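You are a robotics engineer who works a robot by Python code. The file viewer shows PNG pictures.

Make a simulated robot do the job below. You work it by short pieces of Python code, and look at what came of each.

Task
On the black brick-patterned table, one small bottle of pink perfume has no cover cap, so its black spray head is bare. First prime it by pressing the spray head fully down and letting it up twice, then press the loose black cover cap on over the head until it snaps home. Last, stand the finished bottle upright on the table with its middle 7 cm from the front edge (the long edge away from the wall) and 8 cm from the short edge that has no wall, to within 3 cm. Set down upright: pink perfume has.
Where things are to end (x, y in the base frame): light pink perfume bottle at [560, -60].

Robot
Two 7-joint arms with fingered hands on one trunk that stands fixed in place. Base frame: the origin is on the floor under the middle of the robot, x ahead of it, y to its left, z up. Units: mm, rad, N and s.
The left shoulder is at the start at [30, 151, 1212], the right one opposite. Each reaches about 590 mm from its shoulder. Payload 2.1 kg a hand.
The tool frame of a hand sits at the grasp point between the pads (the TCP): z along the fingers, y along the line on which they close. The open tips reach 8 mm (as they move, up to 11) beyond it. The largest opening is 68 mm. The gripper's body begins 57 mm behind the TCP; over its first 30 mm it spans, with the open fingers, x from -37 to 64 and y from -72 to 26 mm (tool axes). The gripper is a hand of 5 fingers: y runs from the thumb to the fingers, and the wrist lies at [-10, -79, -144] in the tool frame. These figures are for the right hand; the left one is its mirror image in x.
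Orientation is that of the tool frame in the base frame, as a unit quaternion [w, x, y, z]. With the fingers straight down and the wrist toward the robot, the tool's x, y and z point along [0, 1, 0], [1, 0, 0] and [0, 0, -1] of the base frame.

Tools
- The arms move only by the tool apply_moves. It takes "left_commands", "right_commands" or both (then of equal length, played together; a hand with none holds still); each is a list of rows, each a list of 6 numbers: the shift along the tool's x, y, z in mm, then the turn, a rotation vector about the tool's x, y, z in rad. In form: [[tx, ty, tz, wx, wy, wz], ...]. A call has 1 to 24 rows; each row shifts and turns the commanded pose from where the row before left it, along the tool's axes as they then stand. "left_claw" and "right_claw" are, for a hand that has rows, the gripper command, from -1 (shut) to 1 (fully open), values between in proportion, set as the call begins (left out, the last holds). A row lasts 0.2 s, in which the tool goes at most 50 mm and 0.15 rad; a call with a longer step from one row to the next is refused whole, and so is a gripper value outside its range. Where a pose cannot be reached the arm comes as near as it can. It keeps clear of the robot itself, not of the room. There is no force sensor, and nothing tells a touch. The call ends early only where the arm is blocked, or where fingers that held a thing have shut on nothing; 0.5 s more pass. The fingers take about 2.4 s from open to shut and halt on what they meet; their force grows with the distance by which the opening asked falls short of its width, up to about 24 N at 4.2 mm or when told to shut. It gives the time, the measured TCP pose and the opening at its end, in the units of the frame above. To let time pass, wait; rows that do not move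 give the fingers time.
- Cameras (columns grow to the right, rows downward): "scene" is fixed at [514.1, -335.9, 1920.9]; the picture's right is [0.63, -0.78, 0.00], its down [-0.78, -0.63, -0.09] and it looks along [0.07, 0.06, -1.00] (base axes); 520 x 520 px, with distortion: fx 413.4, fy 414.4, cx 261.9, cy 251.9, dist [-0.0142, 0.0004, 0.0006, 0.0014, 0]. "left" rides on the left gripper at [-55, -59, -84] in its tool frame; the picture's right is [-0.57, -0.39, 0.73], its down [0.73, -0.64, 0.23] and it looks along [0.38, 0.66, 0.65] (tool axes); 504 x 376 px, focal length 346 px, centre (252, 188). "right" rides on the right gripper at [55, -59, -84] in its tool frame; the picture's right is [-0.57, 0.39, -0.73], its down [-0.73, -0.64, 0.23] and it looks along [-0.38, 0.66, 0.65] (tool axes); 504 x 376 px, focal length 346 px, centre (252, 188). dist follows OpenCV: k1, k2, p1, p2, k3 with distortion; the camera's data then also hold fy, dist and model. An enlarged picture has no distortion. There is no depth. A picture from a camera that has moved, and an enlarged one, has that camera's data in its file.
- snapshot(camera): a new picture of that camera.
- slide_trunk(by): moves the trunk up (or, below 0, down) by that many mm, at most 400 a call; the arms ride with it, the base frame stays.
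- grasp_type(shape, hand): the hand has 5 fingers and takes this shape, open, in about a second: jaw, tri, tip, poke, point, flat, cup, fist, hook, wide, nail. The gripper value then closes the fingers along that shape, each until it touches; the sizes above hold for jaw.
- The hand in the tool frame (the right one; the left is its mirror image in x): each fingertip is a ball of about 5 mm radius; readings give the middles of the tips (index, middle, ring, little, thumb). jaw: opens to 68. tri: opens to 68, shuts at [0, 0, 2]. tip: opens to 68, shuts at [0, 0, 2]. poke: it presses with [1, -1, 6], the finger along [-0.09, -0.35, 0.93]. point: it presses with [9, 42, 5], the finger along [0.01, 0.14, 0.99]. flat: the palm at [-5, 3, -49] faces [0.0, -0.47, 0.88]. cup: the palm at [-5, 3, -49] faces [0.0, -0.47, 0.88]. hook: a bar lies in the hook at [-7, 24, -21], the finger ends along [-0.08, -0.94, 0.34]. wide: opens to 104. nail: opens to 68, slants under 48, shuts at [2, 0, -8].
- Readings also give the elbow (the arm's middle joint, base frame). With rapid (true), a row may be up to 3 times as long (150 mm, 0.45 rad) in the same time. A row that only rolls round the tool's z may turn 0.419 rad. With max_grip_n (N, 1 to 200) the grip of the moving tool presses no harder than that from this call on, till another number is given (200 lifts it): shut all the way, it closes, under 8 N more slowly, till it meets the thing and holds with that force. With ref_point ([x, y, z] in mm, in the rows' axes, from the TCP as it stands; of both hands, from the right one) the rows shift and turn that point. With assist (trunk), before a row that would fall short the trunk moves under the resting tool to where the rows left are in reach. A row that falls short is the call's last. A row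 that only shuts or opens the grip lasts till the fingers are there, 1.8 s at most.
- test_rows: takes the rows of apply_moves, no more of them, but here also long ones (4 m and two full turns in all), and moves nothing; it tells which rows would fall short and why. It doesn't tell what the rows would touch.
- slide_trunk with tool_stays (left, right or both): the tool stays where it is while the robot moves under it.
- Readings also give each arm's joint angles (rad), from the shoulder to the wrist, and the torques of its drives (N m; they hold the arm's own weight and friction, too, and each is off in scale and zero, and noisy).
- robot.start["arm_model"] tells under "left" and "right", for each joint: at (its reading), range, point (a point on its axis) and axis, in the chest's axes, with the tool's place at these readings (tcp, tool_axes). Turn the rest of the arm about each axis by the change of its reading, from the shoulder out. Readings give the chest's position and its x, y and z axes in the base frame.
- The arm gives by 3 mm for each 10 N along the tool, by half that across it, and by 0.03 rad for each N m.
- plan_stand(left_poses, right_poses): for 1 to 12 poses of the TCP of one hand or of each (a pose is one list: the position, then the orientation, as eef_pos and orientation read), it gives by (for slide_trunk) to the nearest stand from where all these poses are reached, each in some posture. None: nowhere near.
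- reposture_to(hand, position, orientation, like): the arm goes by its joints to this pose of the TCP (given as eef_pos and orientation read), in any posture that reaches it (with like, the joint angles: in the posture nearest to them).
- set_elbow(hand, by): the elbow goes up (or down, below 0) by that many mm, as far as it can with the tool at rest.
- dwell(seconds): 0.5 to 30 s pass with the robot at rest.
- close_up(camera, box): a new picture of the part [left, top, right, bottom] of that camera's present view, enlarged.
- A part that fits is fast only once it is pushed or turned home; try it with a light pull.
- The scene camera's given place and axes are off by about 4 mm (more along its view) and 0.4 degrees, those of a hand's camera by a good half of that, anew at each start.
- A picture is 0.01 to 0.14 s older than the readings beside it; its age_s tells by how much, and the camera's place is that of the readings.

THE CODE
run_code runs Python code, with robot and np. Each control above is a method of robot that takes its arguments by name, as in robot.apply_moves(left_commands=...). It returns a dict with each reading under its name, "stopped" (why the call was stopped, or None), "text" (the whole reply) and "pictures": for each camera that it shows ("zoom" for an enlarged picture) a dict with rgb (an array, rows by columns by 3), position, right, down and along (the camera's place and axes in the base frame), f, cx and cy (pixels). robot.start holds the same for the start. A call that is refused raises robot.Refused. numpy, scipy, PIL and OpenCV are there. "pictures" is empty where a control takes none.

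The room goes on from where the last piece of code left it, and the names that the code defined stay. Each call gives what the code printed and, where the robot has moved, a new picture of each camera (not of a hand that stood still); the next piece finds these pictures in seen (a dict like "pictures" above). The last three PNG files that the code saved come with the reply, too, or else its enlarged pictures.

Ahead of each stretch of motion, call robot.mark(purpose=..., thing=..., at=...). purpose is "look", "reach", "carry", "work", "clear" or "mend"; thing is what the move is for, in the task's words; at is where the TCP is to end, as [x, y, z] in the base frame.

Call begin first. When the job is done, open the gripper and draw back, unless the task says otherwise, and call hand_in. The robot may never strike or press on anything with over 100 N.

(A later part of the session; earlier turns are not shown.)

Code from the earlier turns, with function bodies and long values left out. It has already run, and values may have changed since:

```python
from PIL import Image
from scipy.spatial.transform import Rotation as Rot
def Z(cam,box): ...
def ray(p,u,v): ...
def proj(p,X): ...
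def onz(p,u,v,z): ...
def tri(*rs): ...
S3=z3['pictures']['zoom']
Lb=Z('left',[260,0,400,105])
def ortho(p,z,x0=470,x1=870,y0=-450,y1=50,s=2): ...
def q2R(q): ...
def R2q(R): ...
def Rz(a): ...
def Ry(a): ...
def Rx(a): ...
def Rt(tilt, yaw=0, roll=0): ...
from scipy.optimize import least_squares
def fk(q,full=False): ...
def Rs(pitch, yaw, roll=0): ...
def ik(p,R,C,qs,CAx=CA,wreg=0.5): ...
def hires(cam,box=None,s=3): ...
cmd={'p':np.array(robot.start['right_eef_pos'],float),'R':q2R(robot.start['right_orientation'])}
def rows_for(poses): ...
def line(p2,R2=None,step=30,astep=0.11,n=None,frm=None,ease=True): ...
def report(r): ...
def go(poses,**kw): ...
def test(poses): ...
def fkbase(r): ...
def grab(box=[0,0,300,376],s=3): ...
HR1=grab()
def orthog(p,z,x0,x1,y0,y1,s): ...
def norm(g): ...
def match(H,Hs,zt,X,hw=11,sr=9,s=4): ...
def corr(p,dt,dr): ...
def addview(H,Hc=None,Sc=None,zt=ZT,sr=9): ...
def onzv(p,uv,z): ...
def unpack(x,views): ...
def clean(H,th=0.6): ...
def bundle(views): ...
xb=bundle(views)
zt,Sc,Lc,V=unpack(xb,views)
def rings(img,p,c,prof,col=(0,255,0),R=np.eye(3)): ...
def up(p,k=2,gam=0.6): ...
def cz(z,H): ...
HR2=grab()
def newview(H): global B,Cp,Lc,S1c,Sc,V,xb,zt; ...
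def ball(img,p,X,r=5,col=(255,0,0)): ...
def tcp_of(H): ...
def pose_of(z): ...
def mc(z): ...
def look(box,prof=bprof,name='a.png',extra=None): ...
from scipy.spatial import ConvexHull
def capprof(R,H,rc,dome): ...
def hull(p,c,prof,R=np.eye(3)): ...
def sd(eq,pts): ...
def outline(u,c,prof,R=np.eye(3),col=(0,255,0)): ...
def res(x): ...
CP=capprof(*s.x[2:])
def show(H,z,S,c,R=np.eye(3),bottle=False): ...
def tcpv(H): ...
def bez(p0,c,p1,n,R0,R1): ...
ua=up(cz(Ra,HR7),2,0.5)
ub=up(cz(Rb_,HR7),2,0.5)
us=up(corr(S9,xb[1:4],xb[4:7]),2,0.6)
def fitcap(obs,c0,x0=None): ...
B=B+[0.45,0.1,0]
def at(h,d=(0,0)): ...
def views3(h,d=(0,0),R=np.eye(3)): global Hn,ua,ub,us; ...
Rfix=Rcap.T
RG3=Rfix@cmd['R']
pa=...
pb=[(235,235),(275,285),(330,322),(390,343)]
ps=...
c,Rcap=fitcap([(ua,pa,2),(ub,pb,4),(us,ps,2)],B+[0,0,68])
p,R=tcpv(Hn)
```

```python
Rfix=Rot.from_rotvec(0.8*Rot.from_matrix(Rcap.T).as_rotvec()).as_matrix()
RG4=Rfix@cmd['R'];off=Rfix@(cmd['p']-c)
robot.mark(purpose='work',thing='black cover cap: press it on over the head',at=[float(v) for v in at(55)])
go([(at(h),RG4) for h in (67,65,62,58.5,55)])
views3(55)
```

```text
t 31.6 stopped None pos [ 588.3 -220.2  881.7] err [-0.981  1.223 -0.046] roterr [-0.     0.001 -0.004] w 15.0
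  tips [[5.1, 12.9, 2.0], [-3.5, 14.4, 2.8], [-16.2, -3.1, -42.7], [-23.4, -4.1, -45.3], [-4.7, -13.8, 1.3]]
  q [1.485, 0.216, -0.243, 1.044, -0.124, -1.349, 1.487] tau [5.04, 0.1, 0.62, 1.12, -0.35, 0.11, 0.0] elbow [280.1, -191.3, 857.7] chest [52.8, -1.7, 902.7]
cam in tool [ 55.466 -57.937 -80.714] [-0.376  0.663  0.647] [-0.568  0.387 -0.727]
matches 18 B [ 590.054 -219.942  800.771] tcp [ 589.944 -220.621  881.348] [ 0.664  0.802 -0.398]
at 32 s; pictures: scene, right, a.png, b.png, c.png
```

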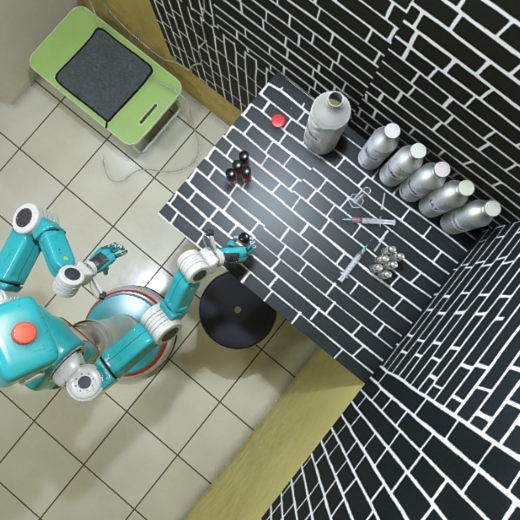

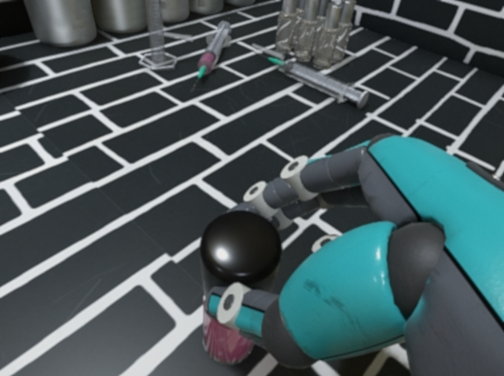

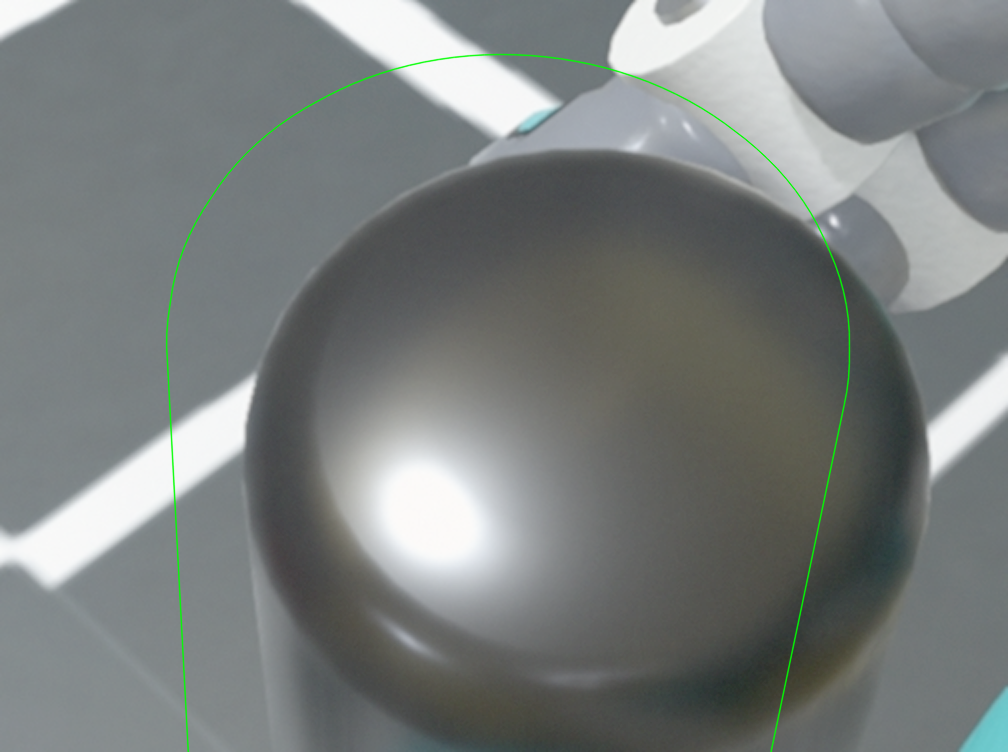

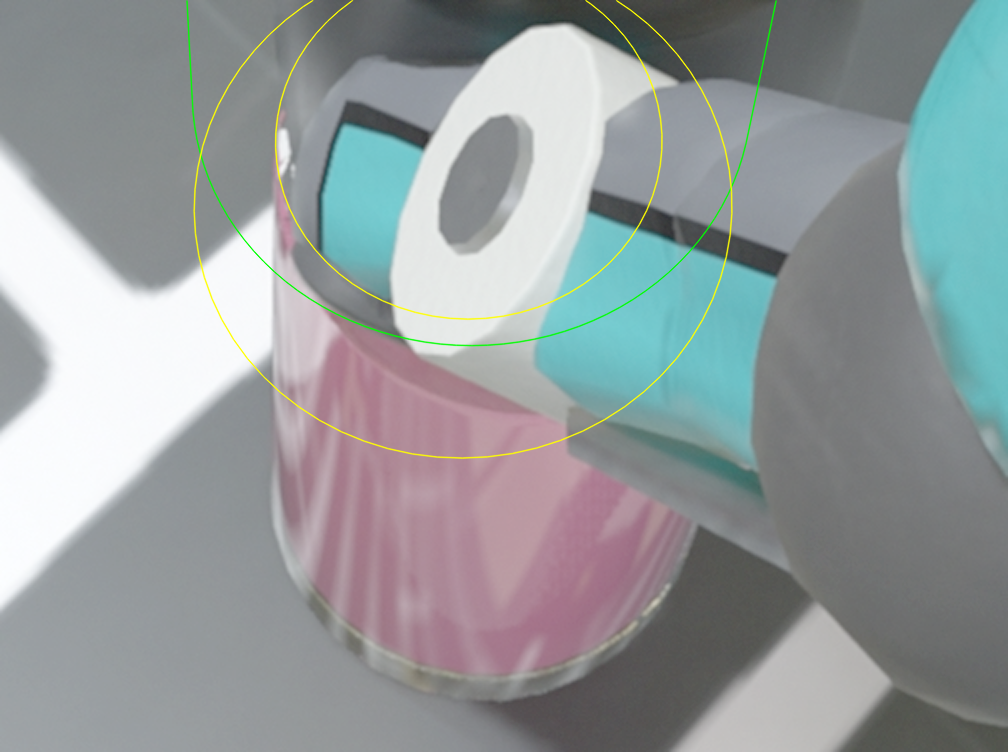

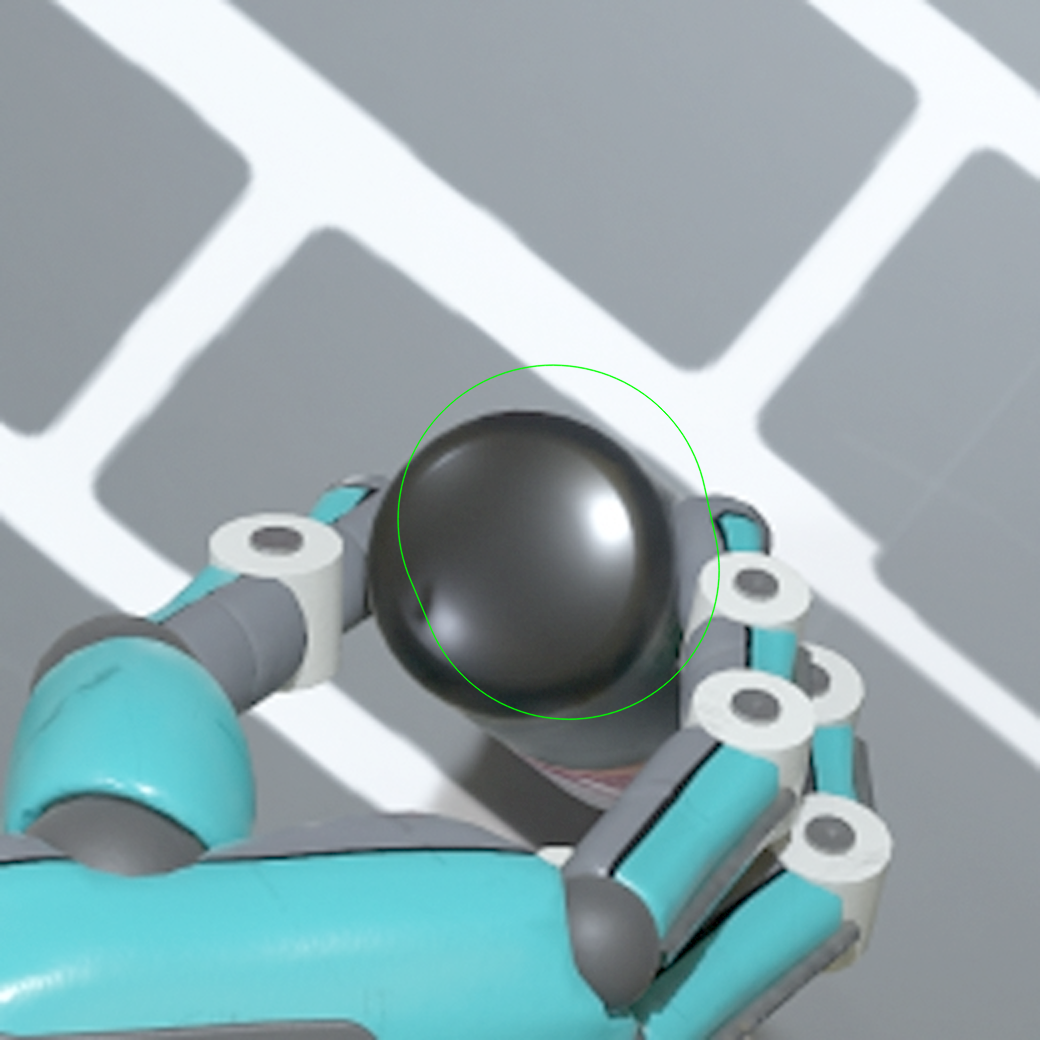

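```python
pa=[(272,740),(257,610),(244,485),(248,410),(256,375),(310,272),(380,207),(470,165),(570,149),(650,154),(750,186),(830,245),(890,315),(925,410),(931,500),(915,570),(890,640),(870,730)]
pb=[(277,50),(857,55)]
ps=[(525,411),(460,424),(410,458),(380,500),(368,570),(385,640),(440,700),(490,735),(540,762),(600,769),(640,762),(590,425),(640,460),(680,500)]
c,Rcap=fitcap([(ua,pa,2),(ub,pb,4),(us,ps,2)],B+[0,0,53])
# bottle outline
BP=[(11.8,0),(13,1.5),(13,44.5)]
pbot=[(274,200),(273,300),(273,400),(273,510),(295,585),(360,655),(430,692),(500,700),(570,688),(640,645),(680,585),(697,530)]
def fitbot(u,pts,c0,w=0.02):
    def res(x):
        R=Rot.from_rotvec([x[2],x[3],0]).as_matrix();lift=12*np.hypot(x[2],x[3])
        return sd(hull(u,c0+[x[0],x[1],lift],BP,R)[1],pts)/2
    def jac(x):
        h=[.02,.02,5e-4,5e-4];return np.stack([(res(x+np.eye(4)[i]*h[i])-res(x-np.eye(4)[i]*h[i]))/2/h[i] for i in range(4)],1)
    s=least_squares(res,np.zeros(4),jac=jac,loss='soft_l1');x=s.x
    print('bottle d',x[:2],'tilt',np.degrees(x[2:]),s.fun.std(),np.sqrt(np.diag(np.linalg.inv(s.jac.T@s.jac)))*[1,1,57,57]);return c0+[x[0],x[1],12*np.hypot(x[2],x[3])],Rot.from_rotvec([x[2],x[3],0]).as_matrix()
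cb,Rbot=fitbot(ub,pbot,B)
for n,u in zip('abc',(ua,ub,us)):
    u['rgb']=u['raw'].copy();outline(u,c,CP,Rcap);outline(u,cb,BP,Rbot,(255,255,0));rings(u['rgb'],u,cb,[(13,44.7)],(255,0,0),Rbot);Image.fromarray(u['rgb']).save(n+'.png')
p,R=tcpv(Hn);print('tips in cap frame',(Rz(20).T@Rcap.T@(p[:,None]+R@Hn['tips'].T-c[:,None])).T)
```

```text
bottom-B [-2.194 -3.69  52.542] top-B [-4.791  0.781 92.862] tilt deg [-6.318 -3.671] rms 0.9341324452280162 sd [0.151 0.23  0.108 0.427 0.294]
bottle d [ 0.925 -5.269] tilt [1.627 0.851] 1.0653086248764567 [0.283 0.291 1.643 1.729]
tips in cap frame [[  8.547 -14.467  29.247]
 [  3.17  -15.394  22.386]
 [-38.408   0.379  46.057]
 [-45.264   1.675  42.752]
 [  1.354  12.705  24.848]]
at 32 s; pictures: a.png, b.png, c.png
```

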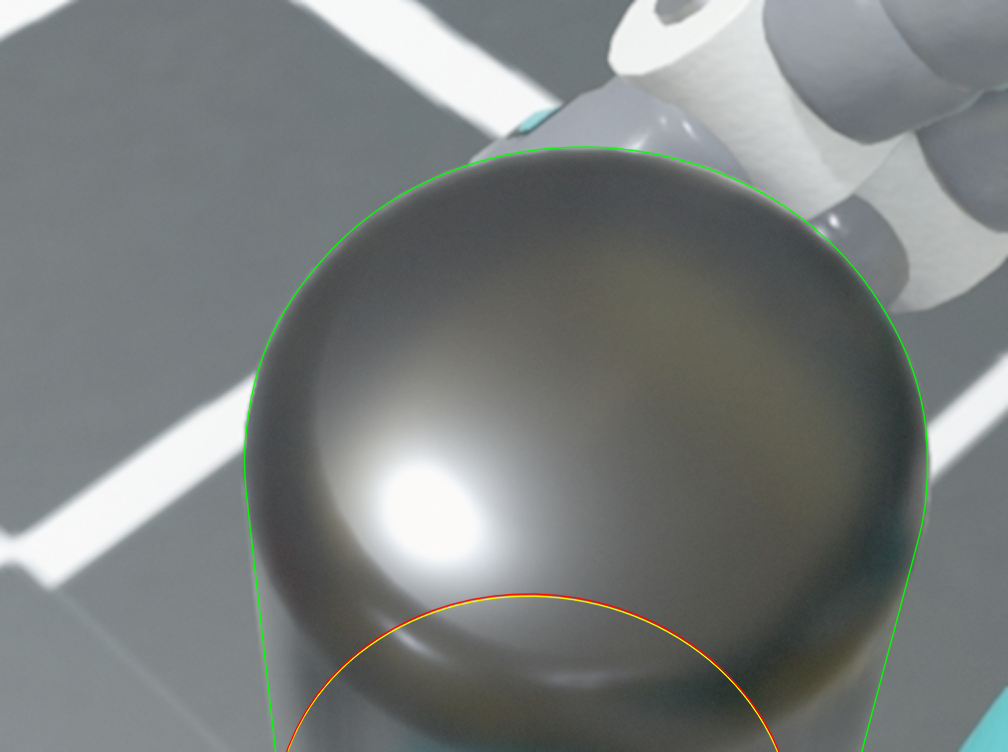

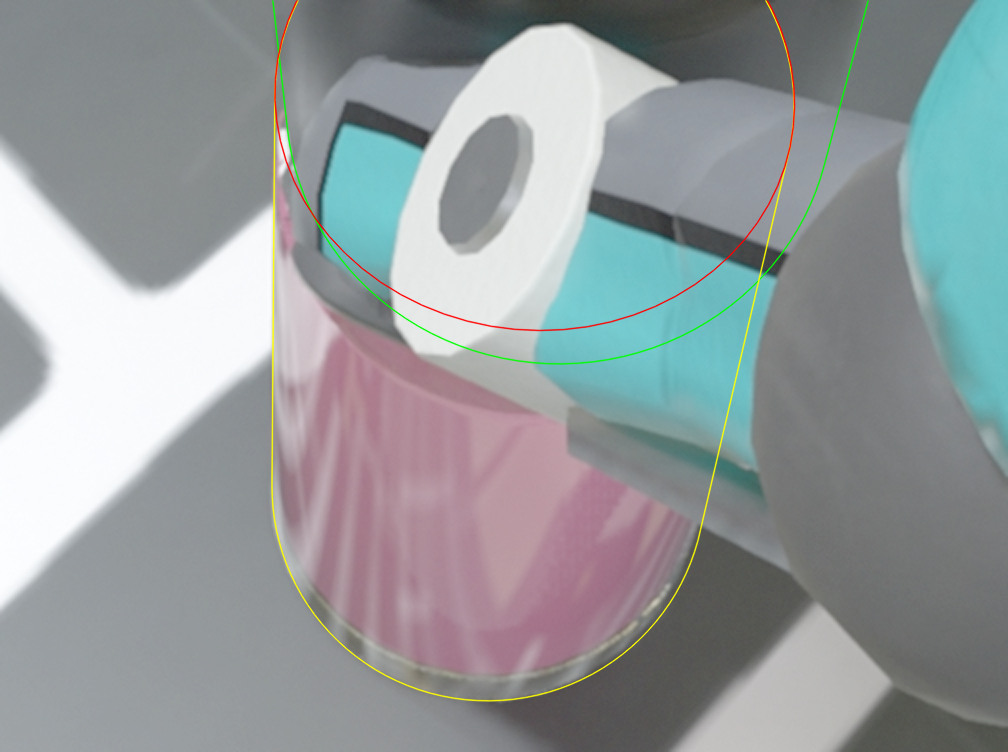

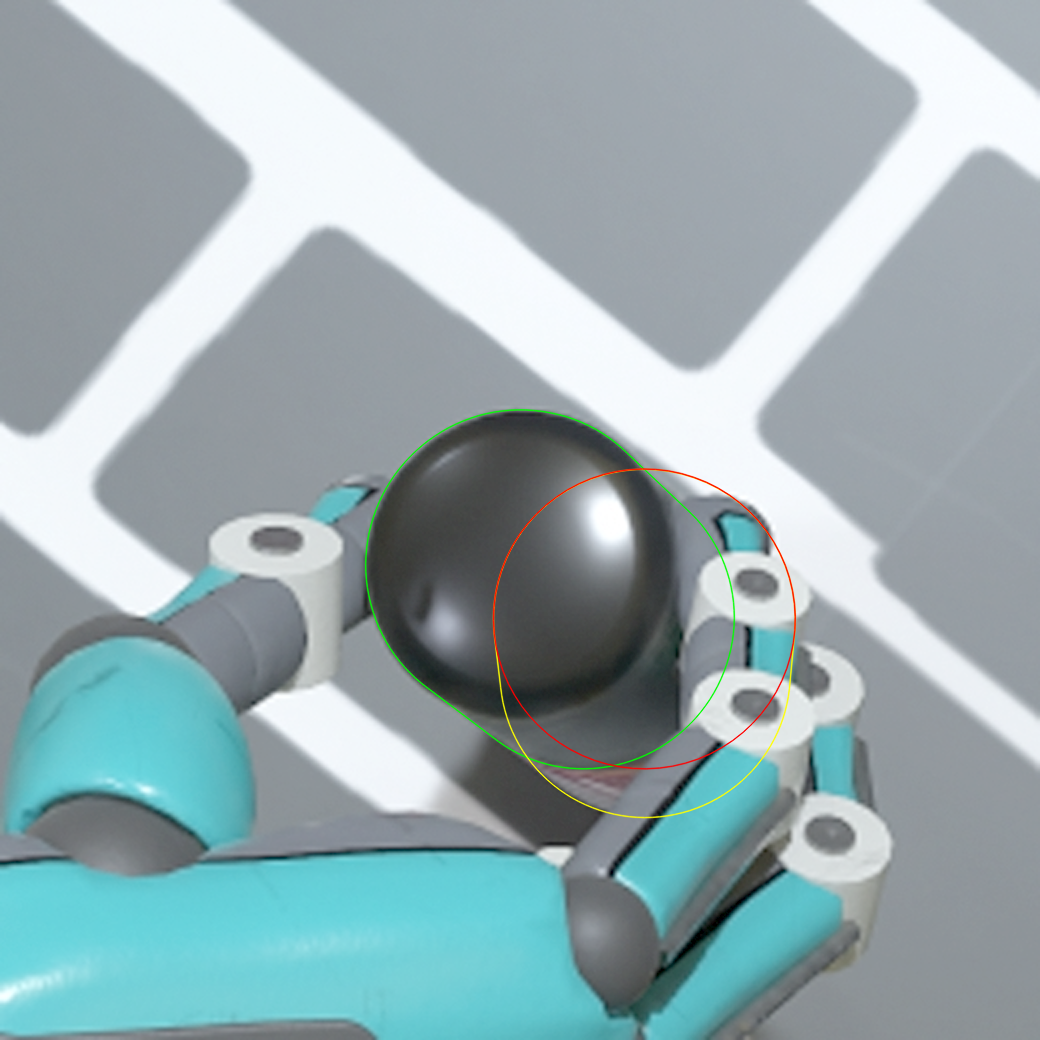

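```python
ul=up(corr(Lb,xb[13:16],xb[16:19]),2,0.5);u3=up(corr(S3,xb[1:4],xb[4:7]),2,0.7)
top,e=tri(ray(ul,430,85),ray(u3,492,449));print(top,e,top[2]-zt)
b2=np.r_[top[:2],zt]
outline(ul,b2,BP,col=(255,255,0));outline(ul,b2+[0,0,48],CP)
Image.fromarray(ul['rgb']).save('a.png')
# bottle tilt with the shoulder ring
def ringd(u,c,R,r,h,pts):
    th=np.linspace(0,2*np.pi,1500);uv=proj(u,c+np.stack([r*np.cos(th),r*np.sin(th),np.full_like(th,h)],1)@R.T)
    return sd(ConvexHull(uv).equations,pts)
def res(x):
    R=Rot.from_rotvec([x[2],x[3],0]).as_matrix();cc=B+[x[0],x[1],12*np.hypot(x[2],x[3])]
    return np.r_[sd(hull(ub,cc,BP,R)[1],pbot),ringd(ub,cc,R,13,44.7,[(345,335),(400,378),(470,405),(530,412)])]/2
s=least_squares(res,[1,-5,-.03,-.02],diff_step=1e-2,loss='soft_l1');print(s.x[:2],np.degrees(s.x[2:]),s.fun.std())
bx=s.x
```

```text
[691.219 -87.913 886.528] [0.61, 0.61] 85.75647134311191
[ 1.144 -5.549] [-1.912 -2.758] 1.117186426425466
at 32 s; pictures: a.png
```

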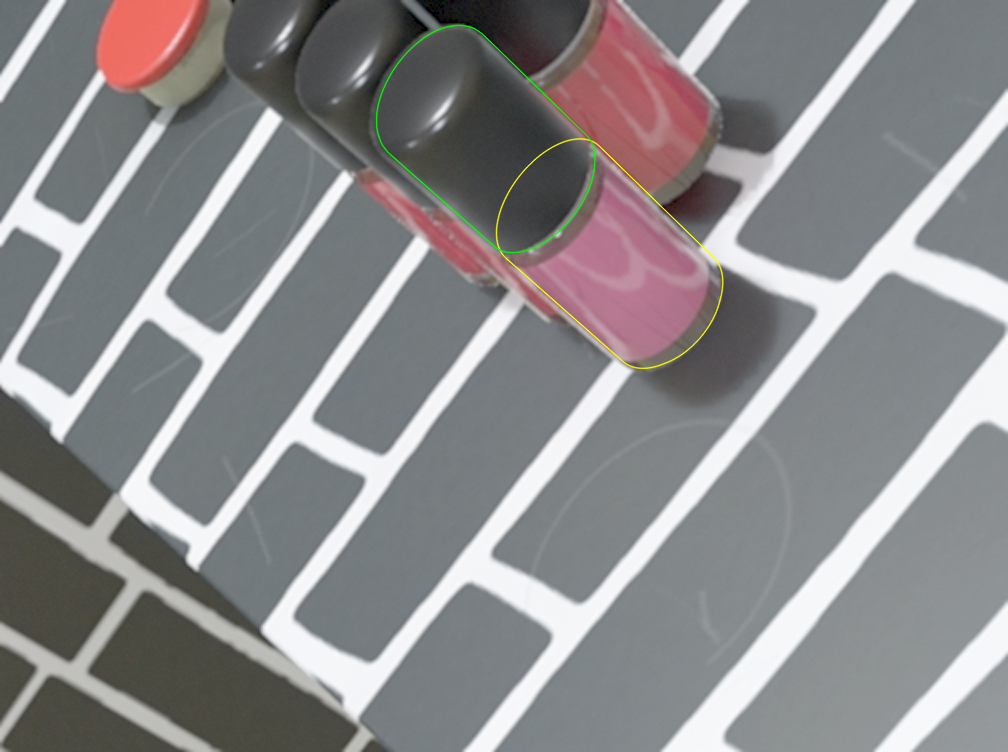

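```python
B=B+[1.1,-5.5,0];Buv=proj(Sc,B)
pN=cmd['p']+[3,-5.2,-1]
robot.mark(purpose='work',thing='black cover cap: press it on over the head',at=[float(v) for v in pN])
go(line(pN,n=3),max_grip_n=8)
views3(51.5)
```

```text
t 33.0 stopped None pos [ 592.3 -226.7  878.8] err [ 0.019 -0.077 -1.946] roterr [-0.     0.001 -0.004] w 17.7
  tips [[5.7, 14.3, 3.0], [-5.8, 14.0, 0.9], [-16.2, -3.1, -42.7], [-23.4, -4.1, -45.3], [0.3, -16.3, 2.4]]
  q [1.496, 0.223, -0.237, 1.004, -0.119, -1.318, 1.478] tau [6.22, -0.35, 0.37, 1.17, -0.34, 0.34, 0.06] elbow [279.8, -191.9, 860.7] chest [52.7, -1.7, 902.8]
cam in tool [ 56.252 -58.079 -84.464] [-0.377  0.663  0.647] [-0.565  0.389 -0.728]
matches 17 B [ 591.043 -225.432  800.819] tcp [ 593.048 -226.877  880.291] [ 0.767 -0.254 -0.455]
at 33 s; pictures: scene, right, a.png, b.png, c.png
```

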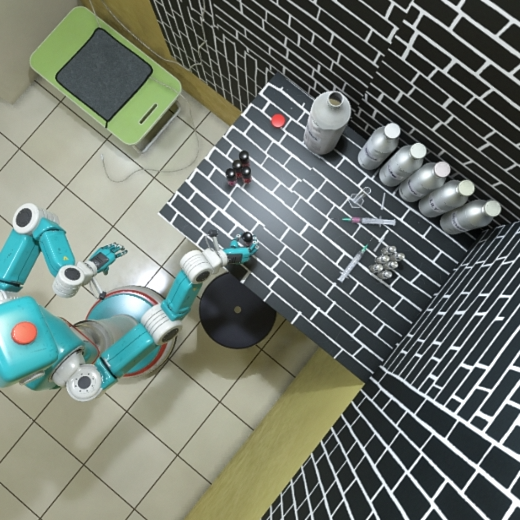

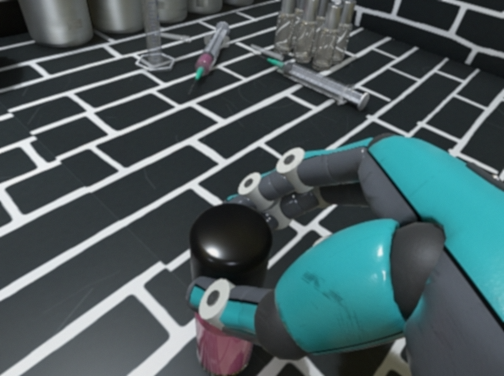

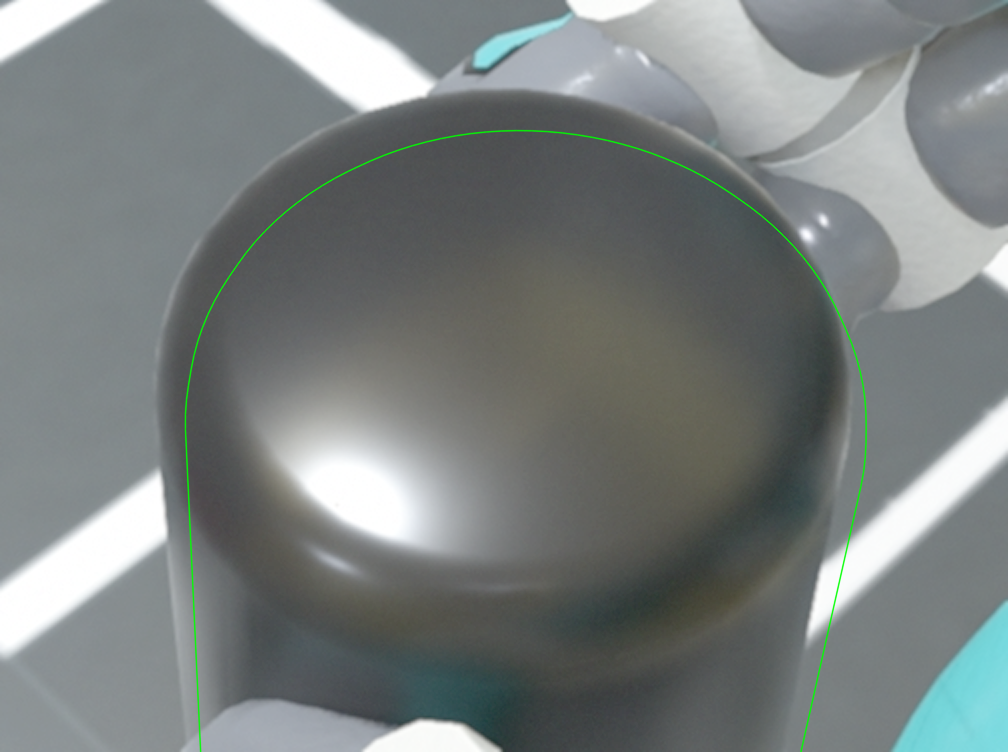

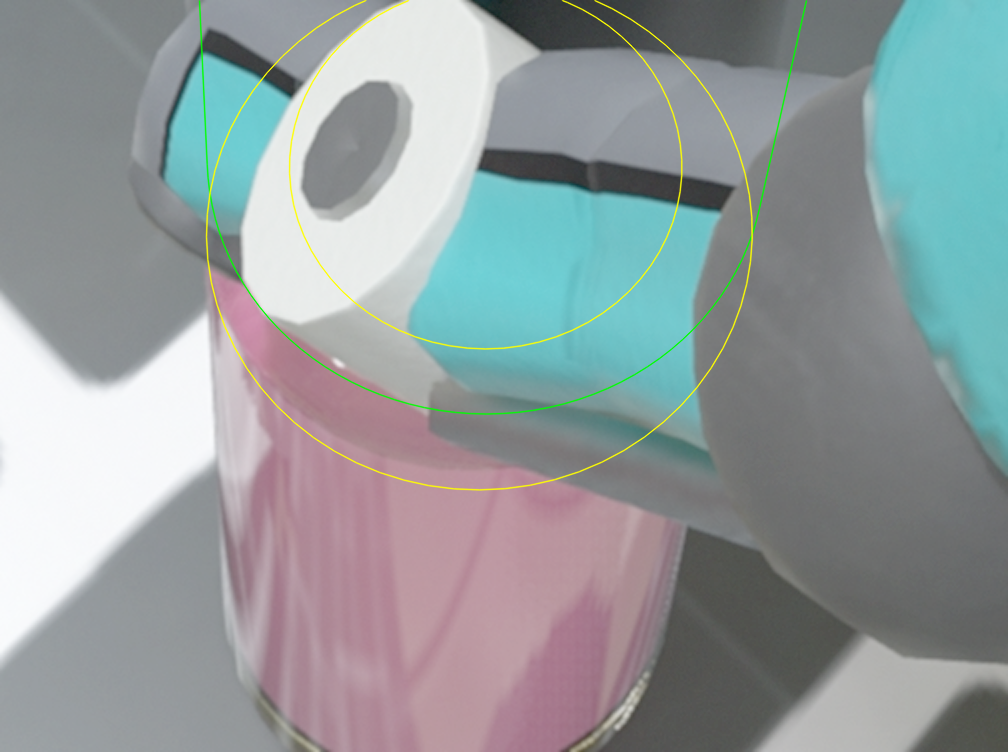

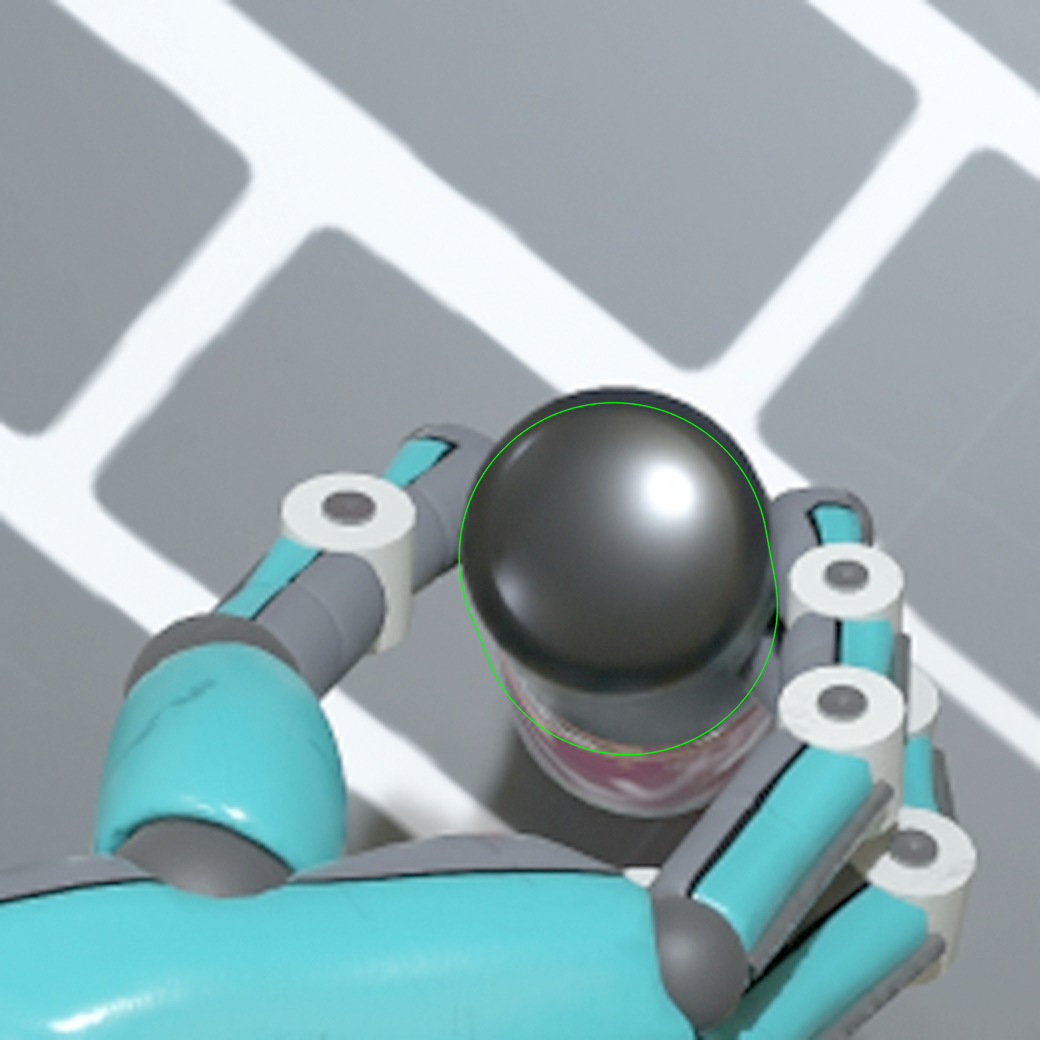

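```python
tau0=np.array([5.5,0.15,0.53,1.17,-0.31,0.22,0.0])
def force(r,tau0):
    q=np.array(r['right_joint angles']);p,R,P,A=fk(q,True);Ch=np.array(r['chest axes']).T
    J=np.array([Ch@np.cross(A[i],p-P[i]) for i in range(7)]);w=1/np.array([.45,.3,.15,.13,.05,.07,.04])
    return np.linalg.lstsq(-J*w[:,None],(np.array(r['right_joint torques'])-tau0)*w,rcond=None)[0]
pN=cmd['p'].copy()
robot.mark(purpose='work',thing='black cover cap: press it on over the head',at=[float(v) for v in pN+[-1,-0.5,-11]])
r=go([(pN+[-.4,0,-3],RG4),(pN+[-.7,-.1,-6],RG4),(pN+[-1,-.3,-9],RG4),(pN+[-1,-.5,-11],RG4)],max_grip_n=12)
print('F',force(r,tau0))
views3(48)
```

```text
t 34.2 stopped None pos [ 591.3 -227.   872.6] err [0.019 0.123 2.854] roterr [-0.002 -0.005 -0.002] w 17.6
  tips [[5.7, 14.3, 3.0], [-3.7, 14.8, 2.0], [-16.2, -3.1, -42.7], [-23.4, -4.1, -45.3], [2.1, -15.4, 2.2]]
  q [1.461, 0.227, -0.234, 1.028, -0.122, -1.304, 1.487] tau [1.23, -0.04, 0.15, -1.08, 0.17, -0.88, -0.17] elbow [277.0, -191.2, 854.4] chest [51.3, 0.3, 902.6]
F [ 0.001 -0.001  0.008]
cam in tool [ 55.533 -58.668 -82.969] [-0.377  0.664  0.646] [-0.565  0.388 -0.728]
matches 17 B [ 591.183 -225.463  800.737] tcp [ 591.664 -226.752  872.912] [0.384 0.371 3.166]
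at 34 s; pictures: scene, right, a.png, b.png, c.png
```

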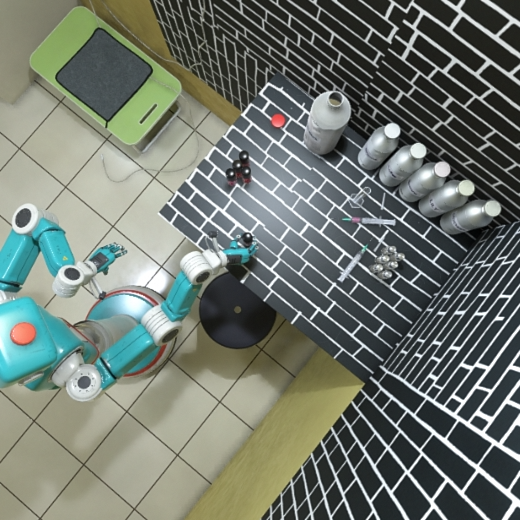

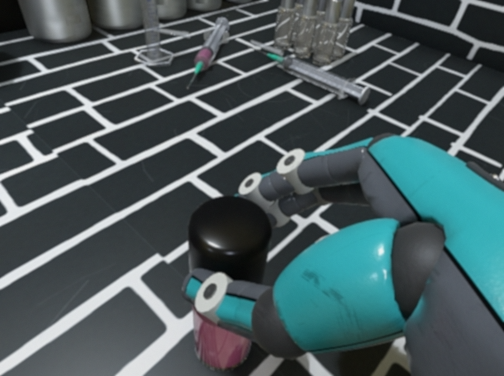

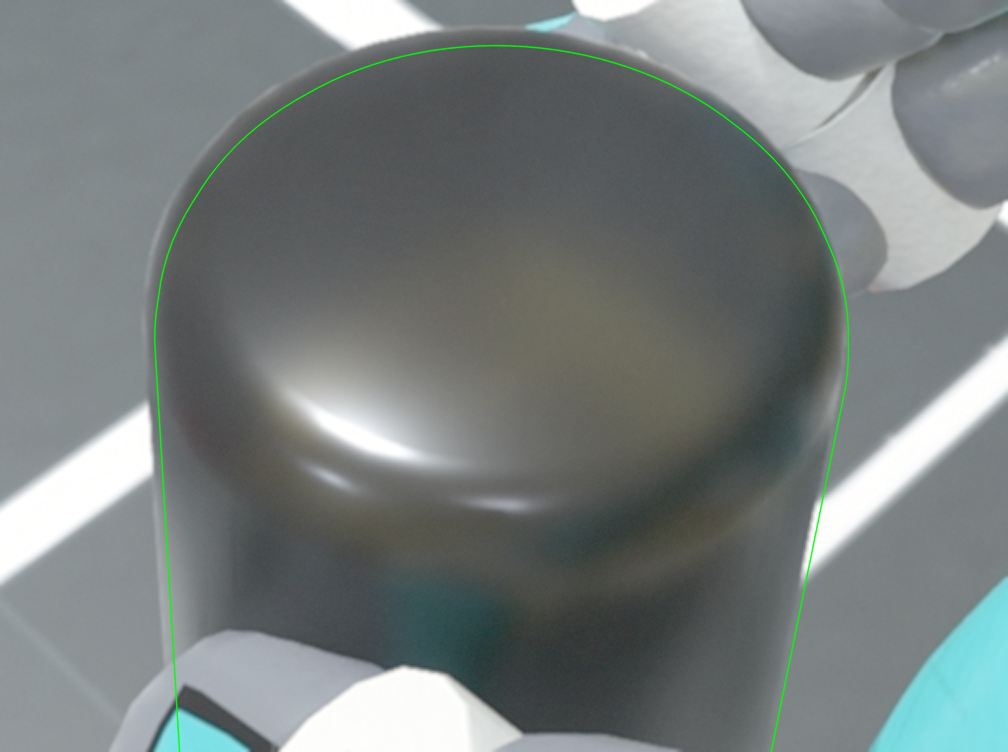

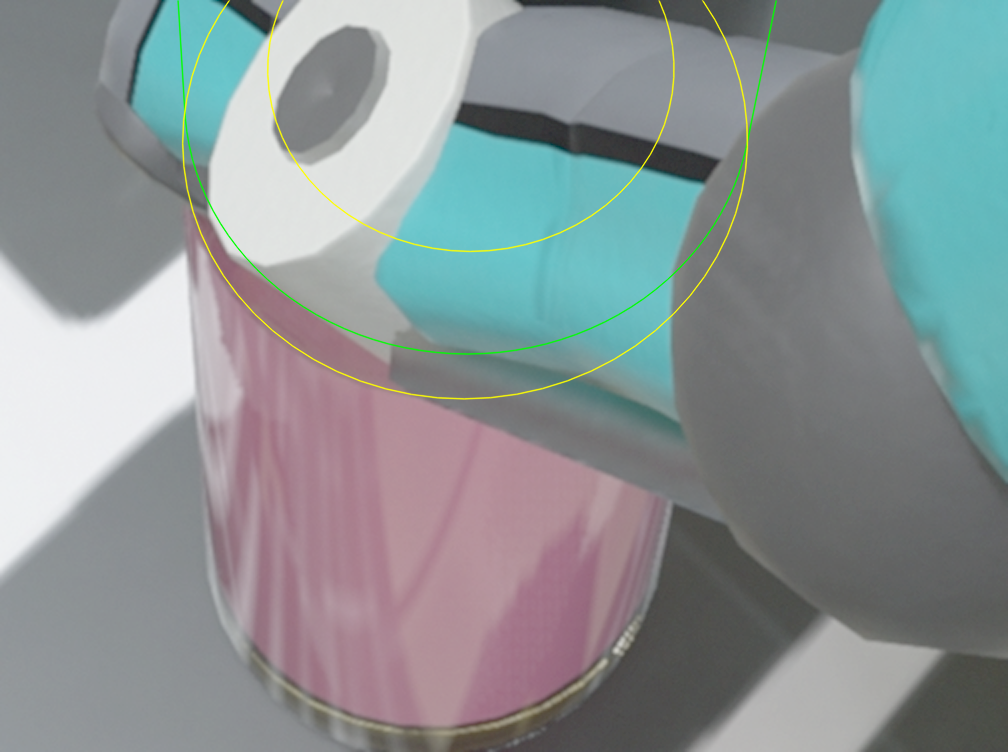

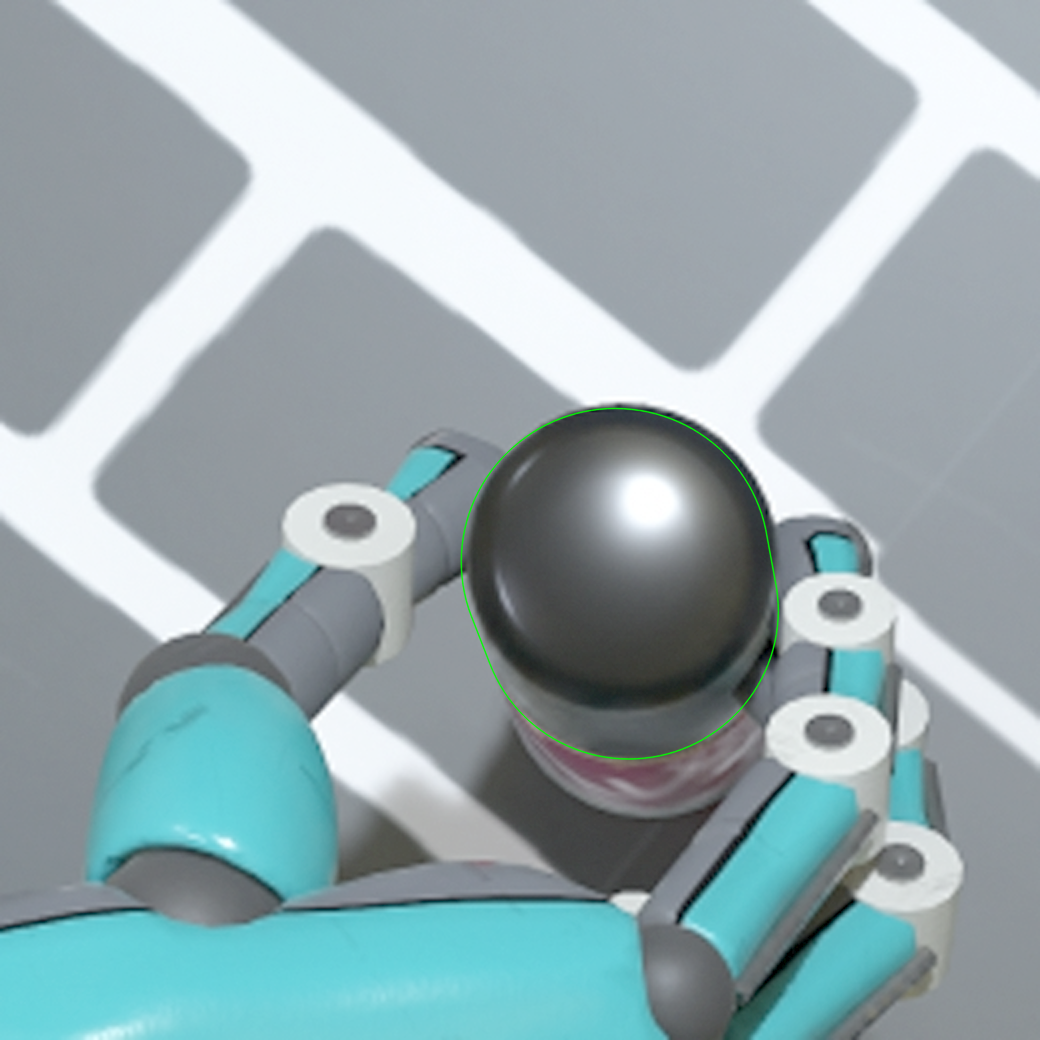

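```python
pa=[(166,660),(158,560),(153,470),(149,405),(143,320),(165,210),(220,130),(280,82),(347,50),(440,29),(530,27),(640,52),(720,95),(785,150),(825,215),(845,290),(842,390),(817,505),(803,580),(772,735)]
ps=[(620,403),(560,416),(505,452),(475,500),(465,560),(478,640),(515,712),(560,745),(620,758),(690,743),(735,710),(690,420),(740,460),(772,520)]
c,Rcap=fitcap([(ua,pa,2),(us,ps,2)],B+[0,0,48])
robot.mark(purpose='work',thing='black cover cap: press it home',at=[float(v) for v in pN+[-1,-1.5,-20]])
r=go([(pN+[-1,-.8,-14],RG4),(pN+[-1,-1.2,-17],RG4),(pN+[-1,-1.5,-20],RG4)],max_grip_n=20)
print('F',1000*force(r,tau0))
views3(48)
```

```text
bottom-B [-0.342  0.425 49.091] top-B [ 0.58  -0.074 89.728] tilt deg [0.703 1.3  ] rms 0.995770255778355 sd [0.102 0.141 0.088 0.278 0.222]
t 35.2 stopped None pos [ 589.3 -226.3  868.3] err [-1.981  1.823  7.554] roterr [-0.008 -0.013 -0.001] w 18.2
  tips [[4.9, 14.2, 2.3], [-8.5, 12.7, 1.7], [-16.2, -3.1, -42.7], [-23.4, -4.1, -45.3], [5.4, -14.6, 0.0]]
  q [1.44, 0.232, -0.232, 1.038, -0.126, -1.288, 1.491] tau [-3.05, -0.73, -0.44, -3.71, 0.81, -1.93, -0.27] elbow [276.8, -195.9, 847.5] chest [50.2, 0.1, 902.3]
F [-0.442 -2.053 17.006]
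cam in tool [ 55.099 -56.783 -84.401] [-0.378  0.662  0.647] [-0.566  0.388 -0.728]
matches 17 B [ 591.093 -225.465  800.826] tcp [ 589.996 -227.91   868.795] [-1.285  0.213  8.049]
at 35 s; pictures: scene, right, a.png, b.png, c.png
```

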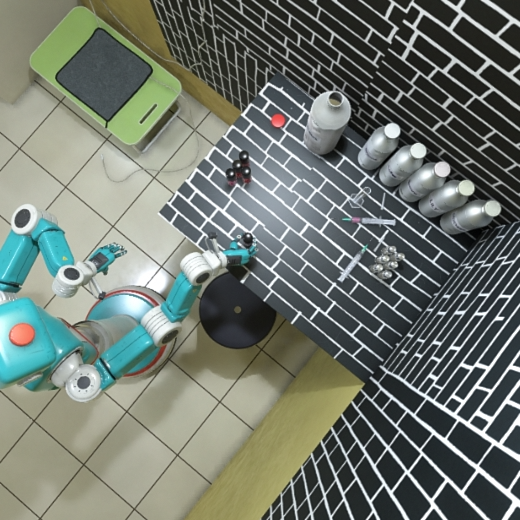

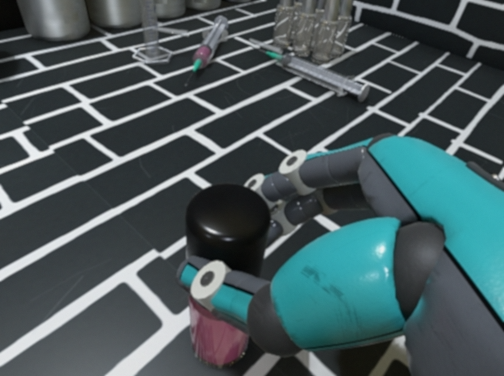

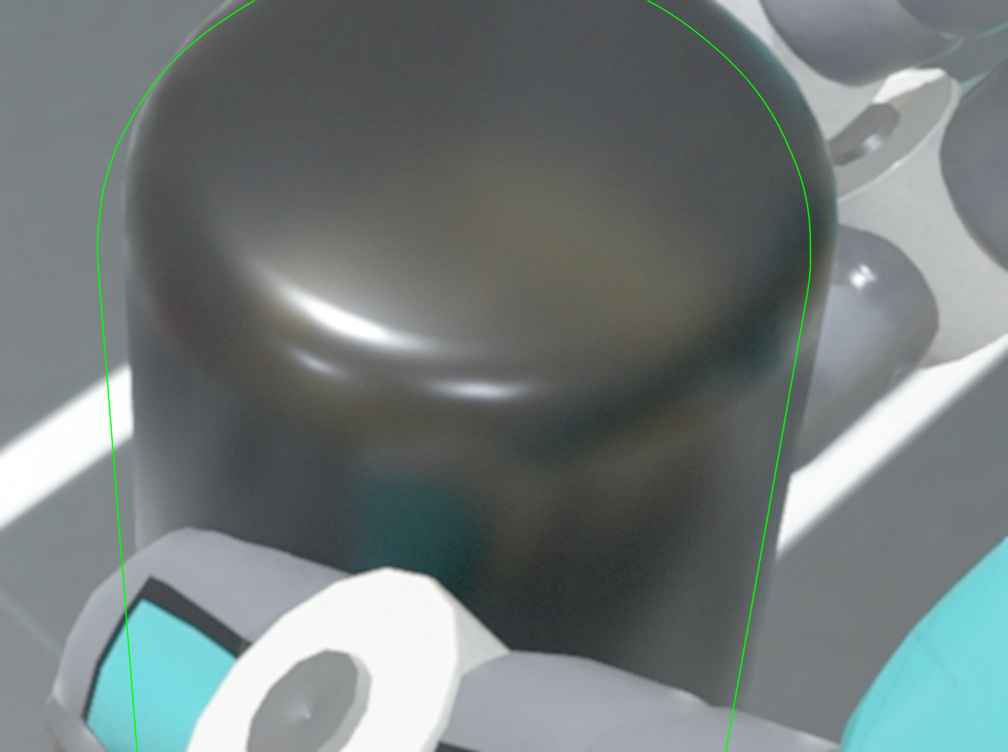

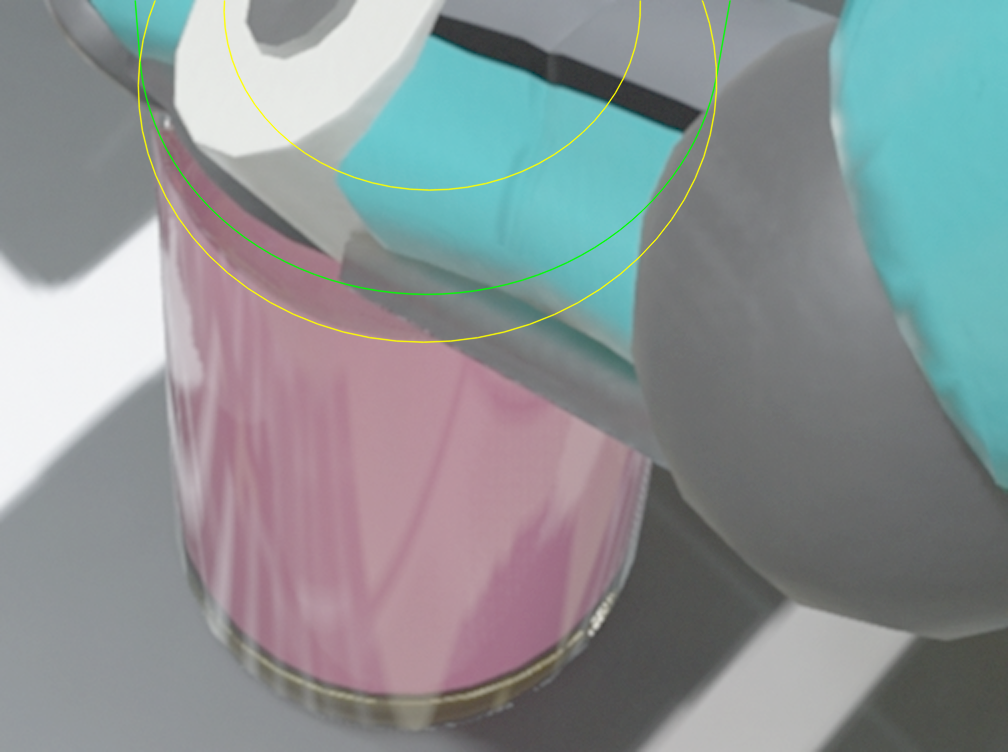

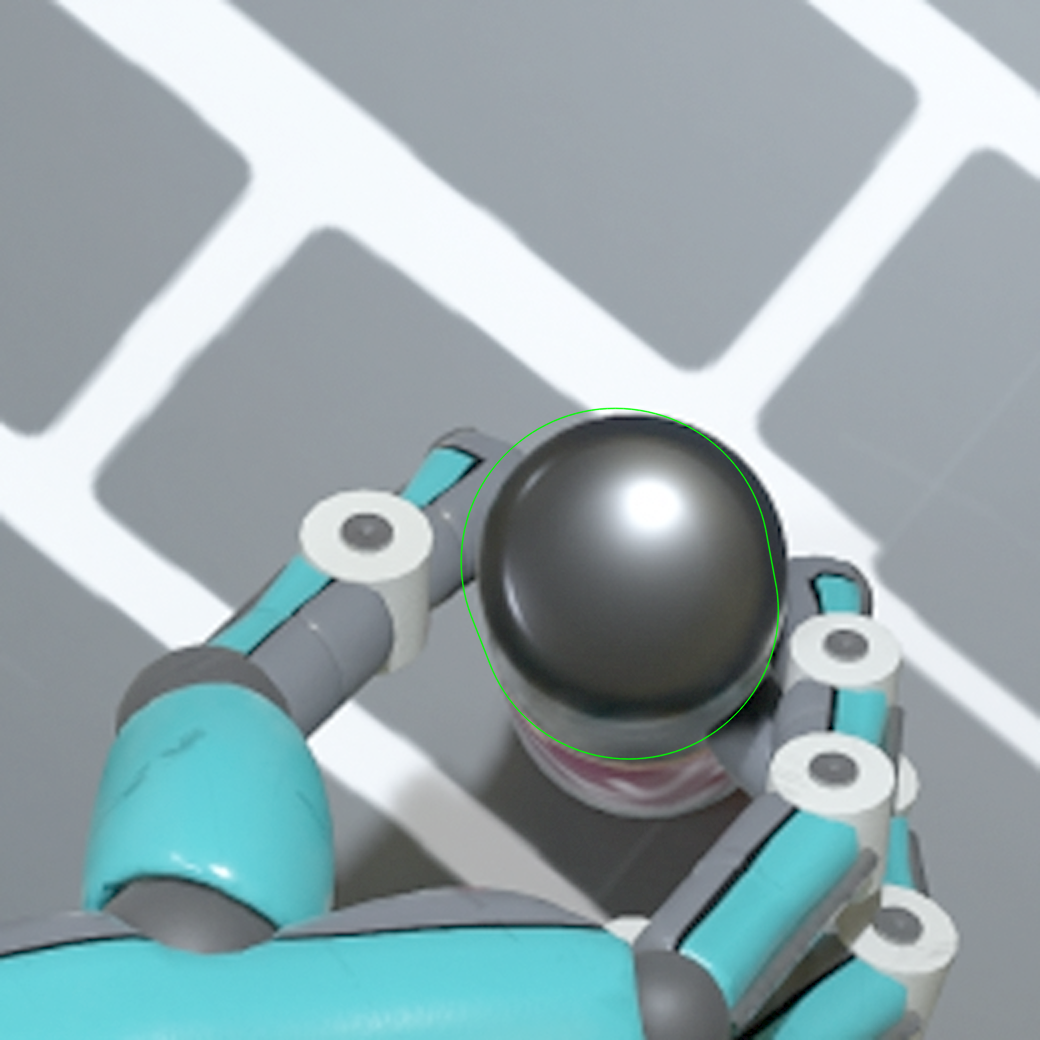

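```python
Ra2=Z('right',[168,178,290,269]);ua2=up(cz(Ra2,Hn),2,0.5)
pa=[(136,540),(133,430),(130,365),(124,220),(140,115),(185,45),(235,0),(718,0),(780,62),(820,125),(838,210),(825,310),(790,478),(777,555),(745,700)]
pb=[(195,170),(240,215),(290,245)]
ps=[(635,414),(575,425),(520,458),(490,505),(478,570),(486,645),(520,712),(570,750),(630,763),(690,750),(700,429),(750,468),(783,530)]
c,Rcap=fitcap([(ua,pa,2),(ub,pb,3),(us,ps,2)],B+[0,0,48])
outline(ua2,c,CP,Rcap);Image.fromarray(ua2['rgb']).save('a.png')
p,R=tcpv(Hn);print('tips in cap frame',(Rz(20).T@Rcap.T@(p[:,None]+R@Hn['tips'].T-c[:,None])).T)
# finished bottles as seen from near
for nm,H in (('b',HR1),('c',HR2)):
    Hc=cz(H,H);Hc=dict(Hc);Hc['rgb']=H['rgb'][:260,:340];u=up(Hc,3,0.6);Image.fromarray(u['rgb']).save(nm+'.png');globals()['uf'+nm]=u
```

```text
bottom-B [-0.264 -0.199 48.76 ] top-B [ 0.277 -1.698 89.379] tilt deg [2.113 0.763] rms 0.9320286721491302 sd [0.1   0.093 0.114 0.215 0.244]
tips in cap frame [[  3.414 -15.018  22.702]
 [ -5.972 -14.408  13.022]
 [-44.158   3.616  35.321]
 [-50.897   4.282  31.614]
 [  2.076  13.836  21.903]]
at 35 s; pictures: a.png, b.png, c.png
```

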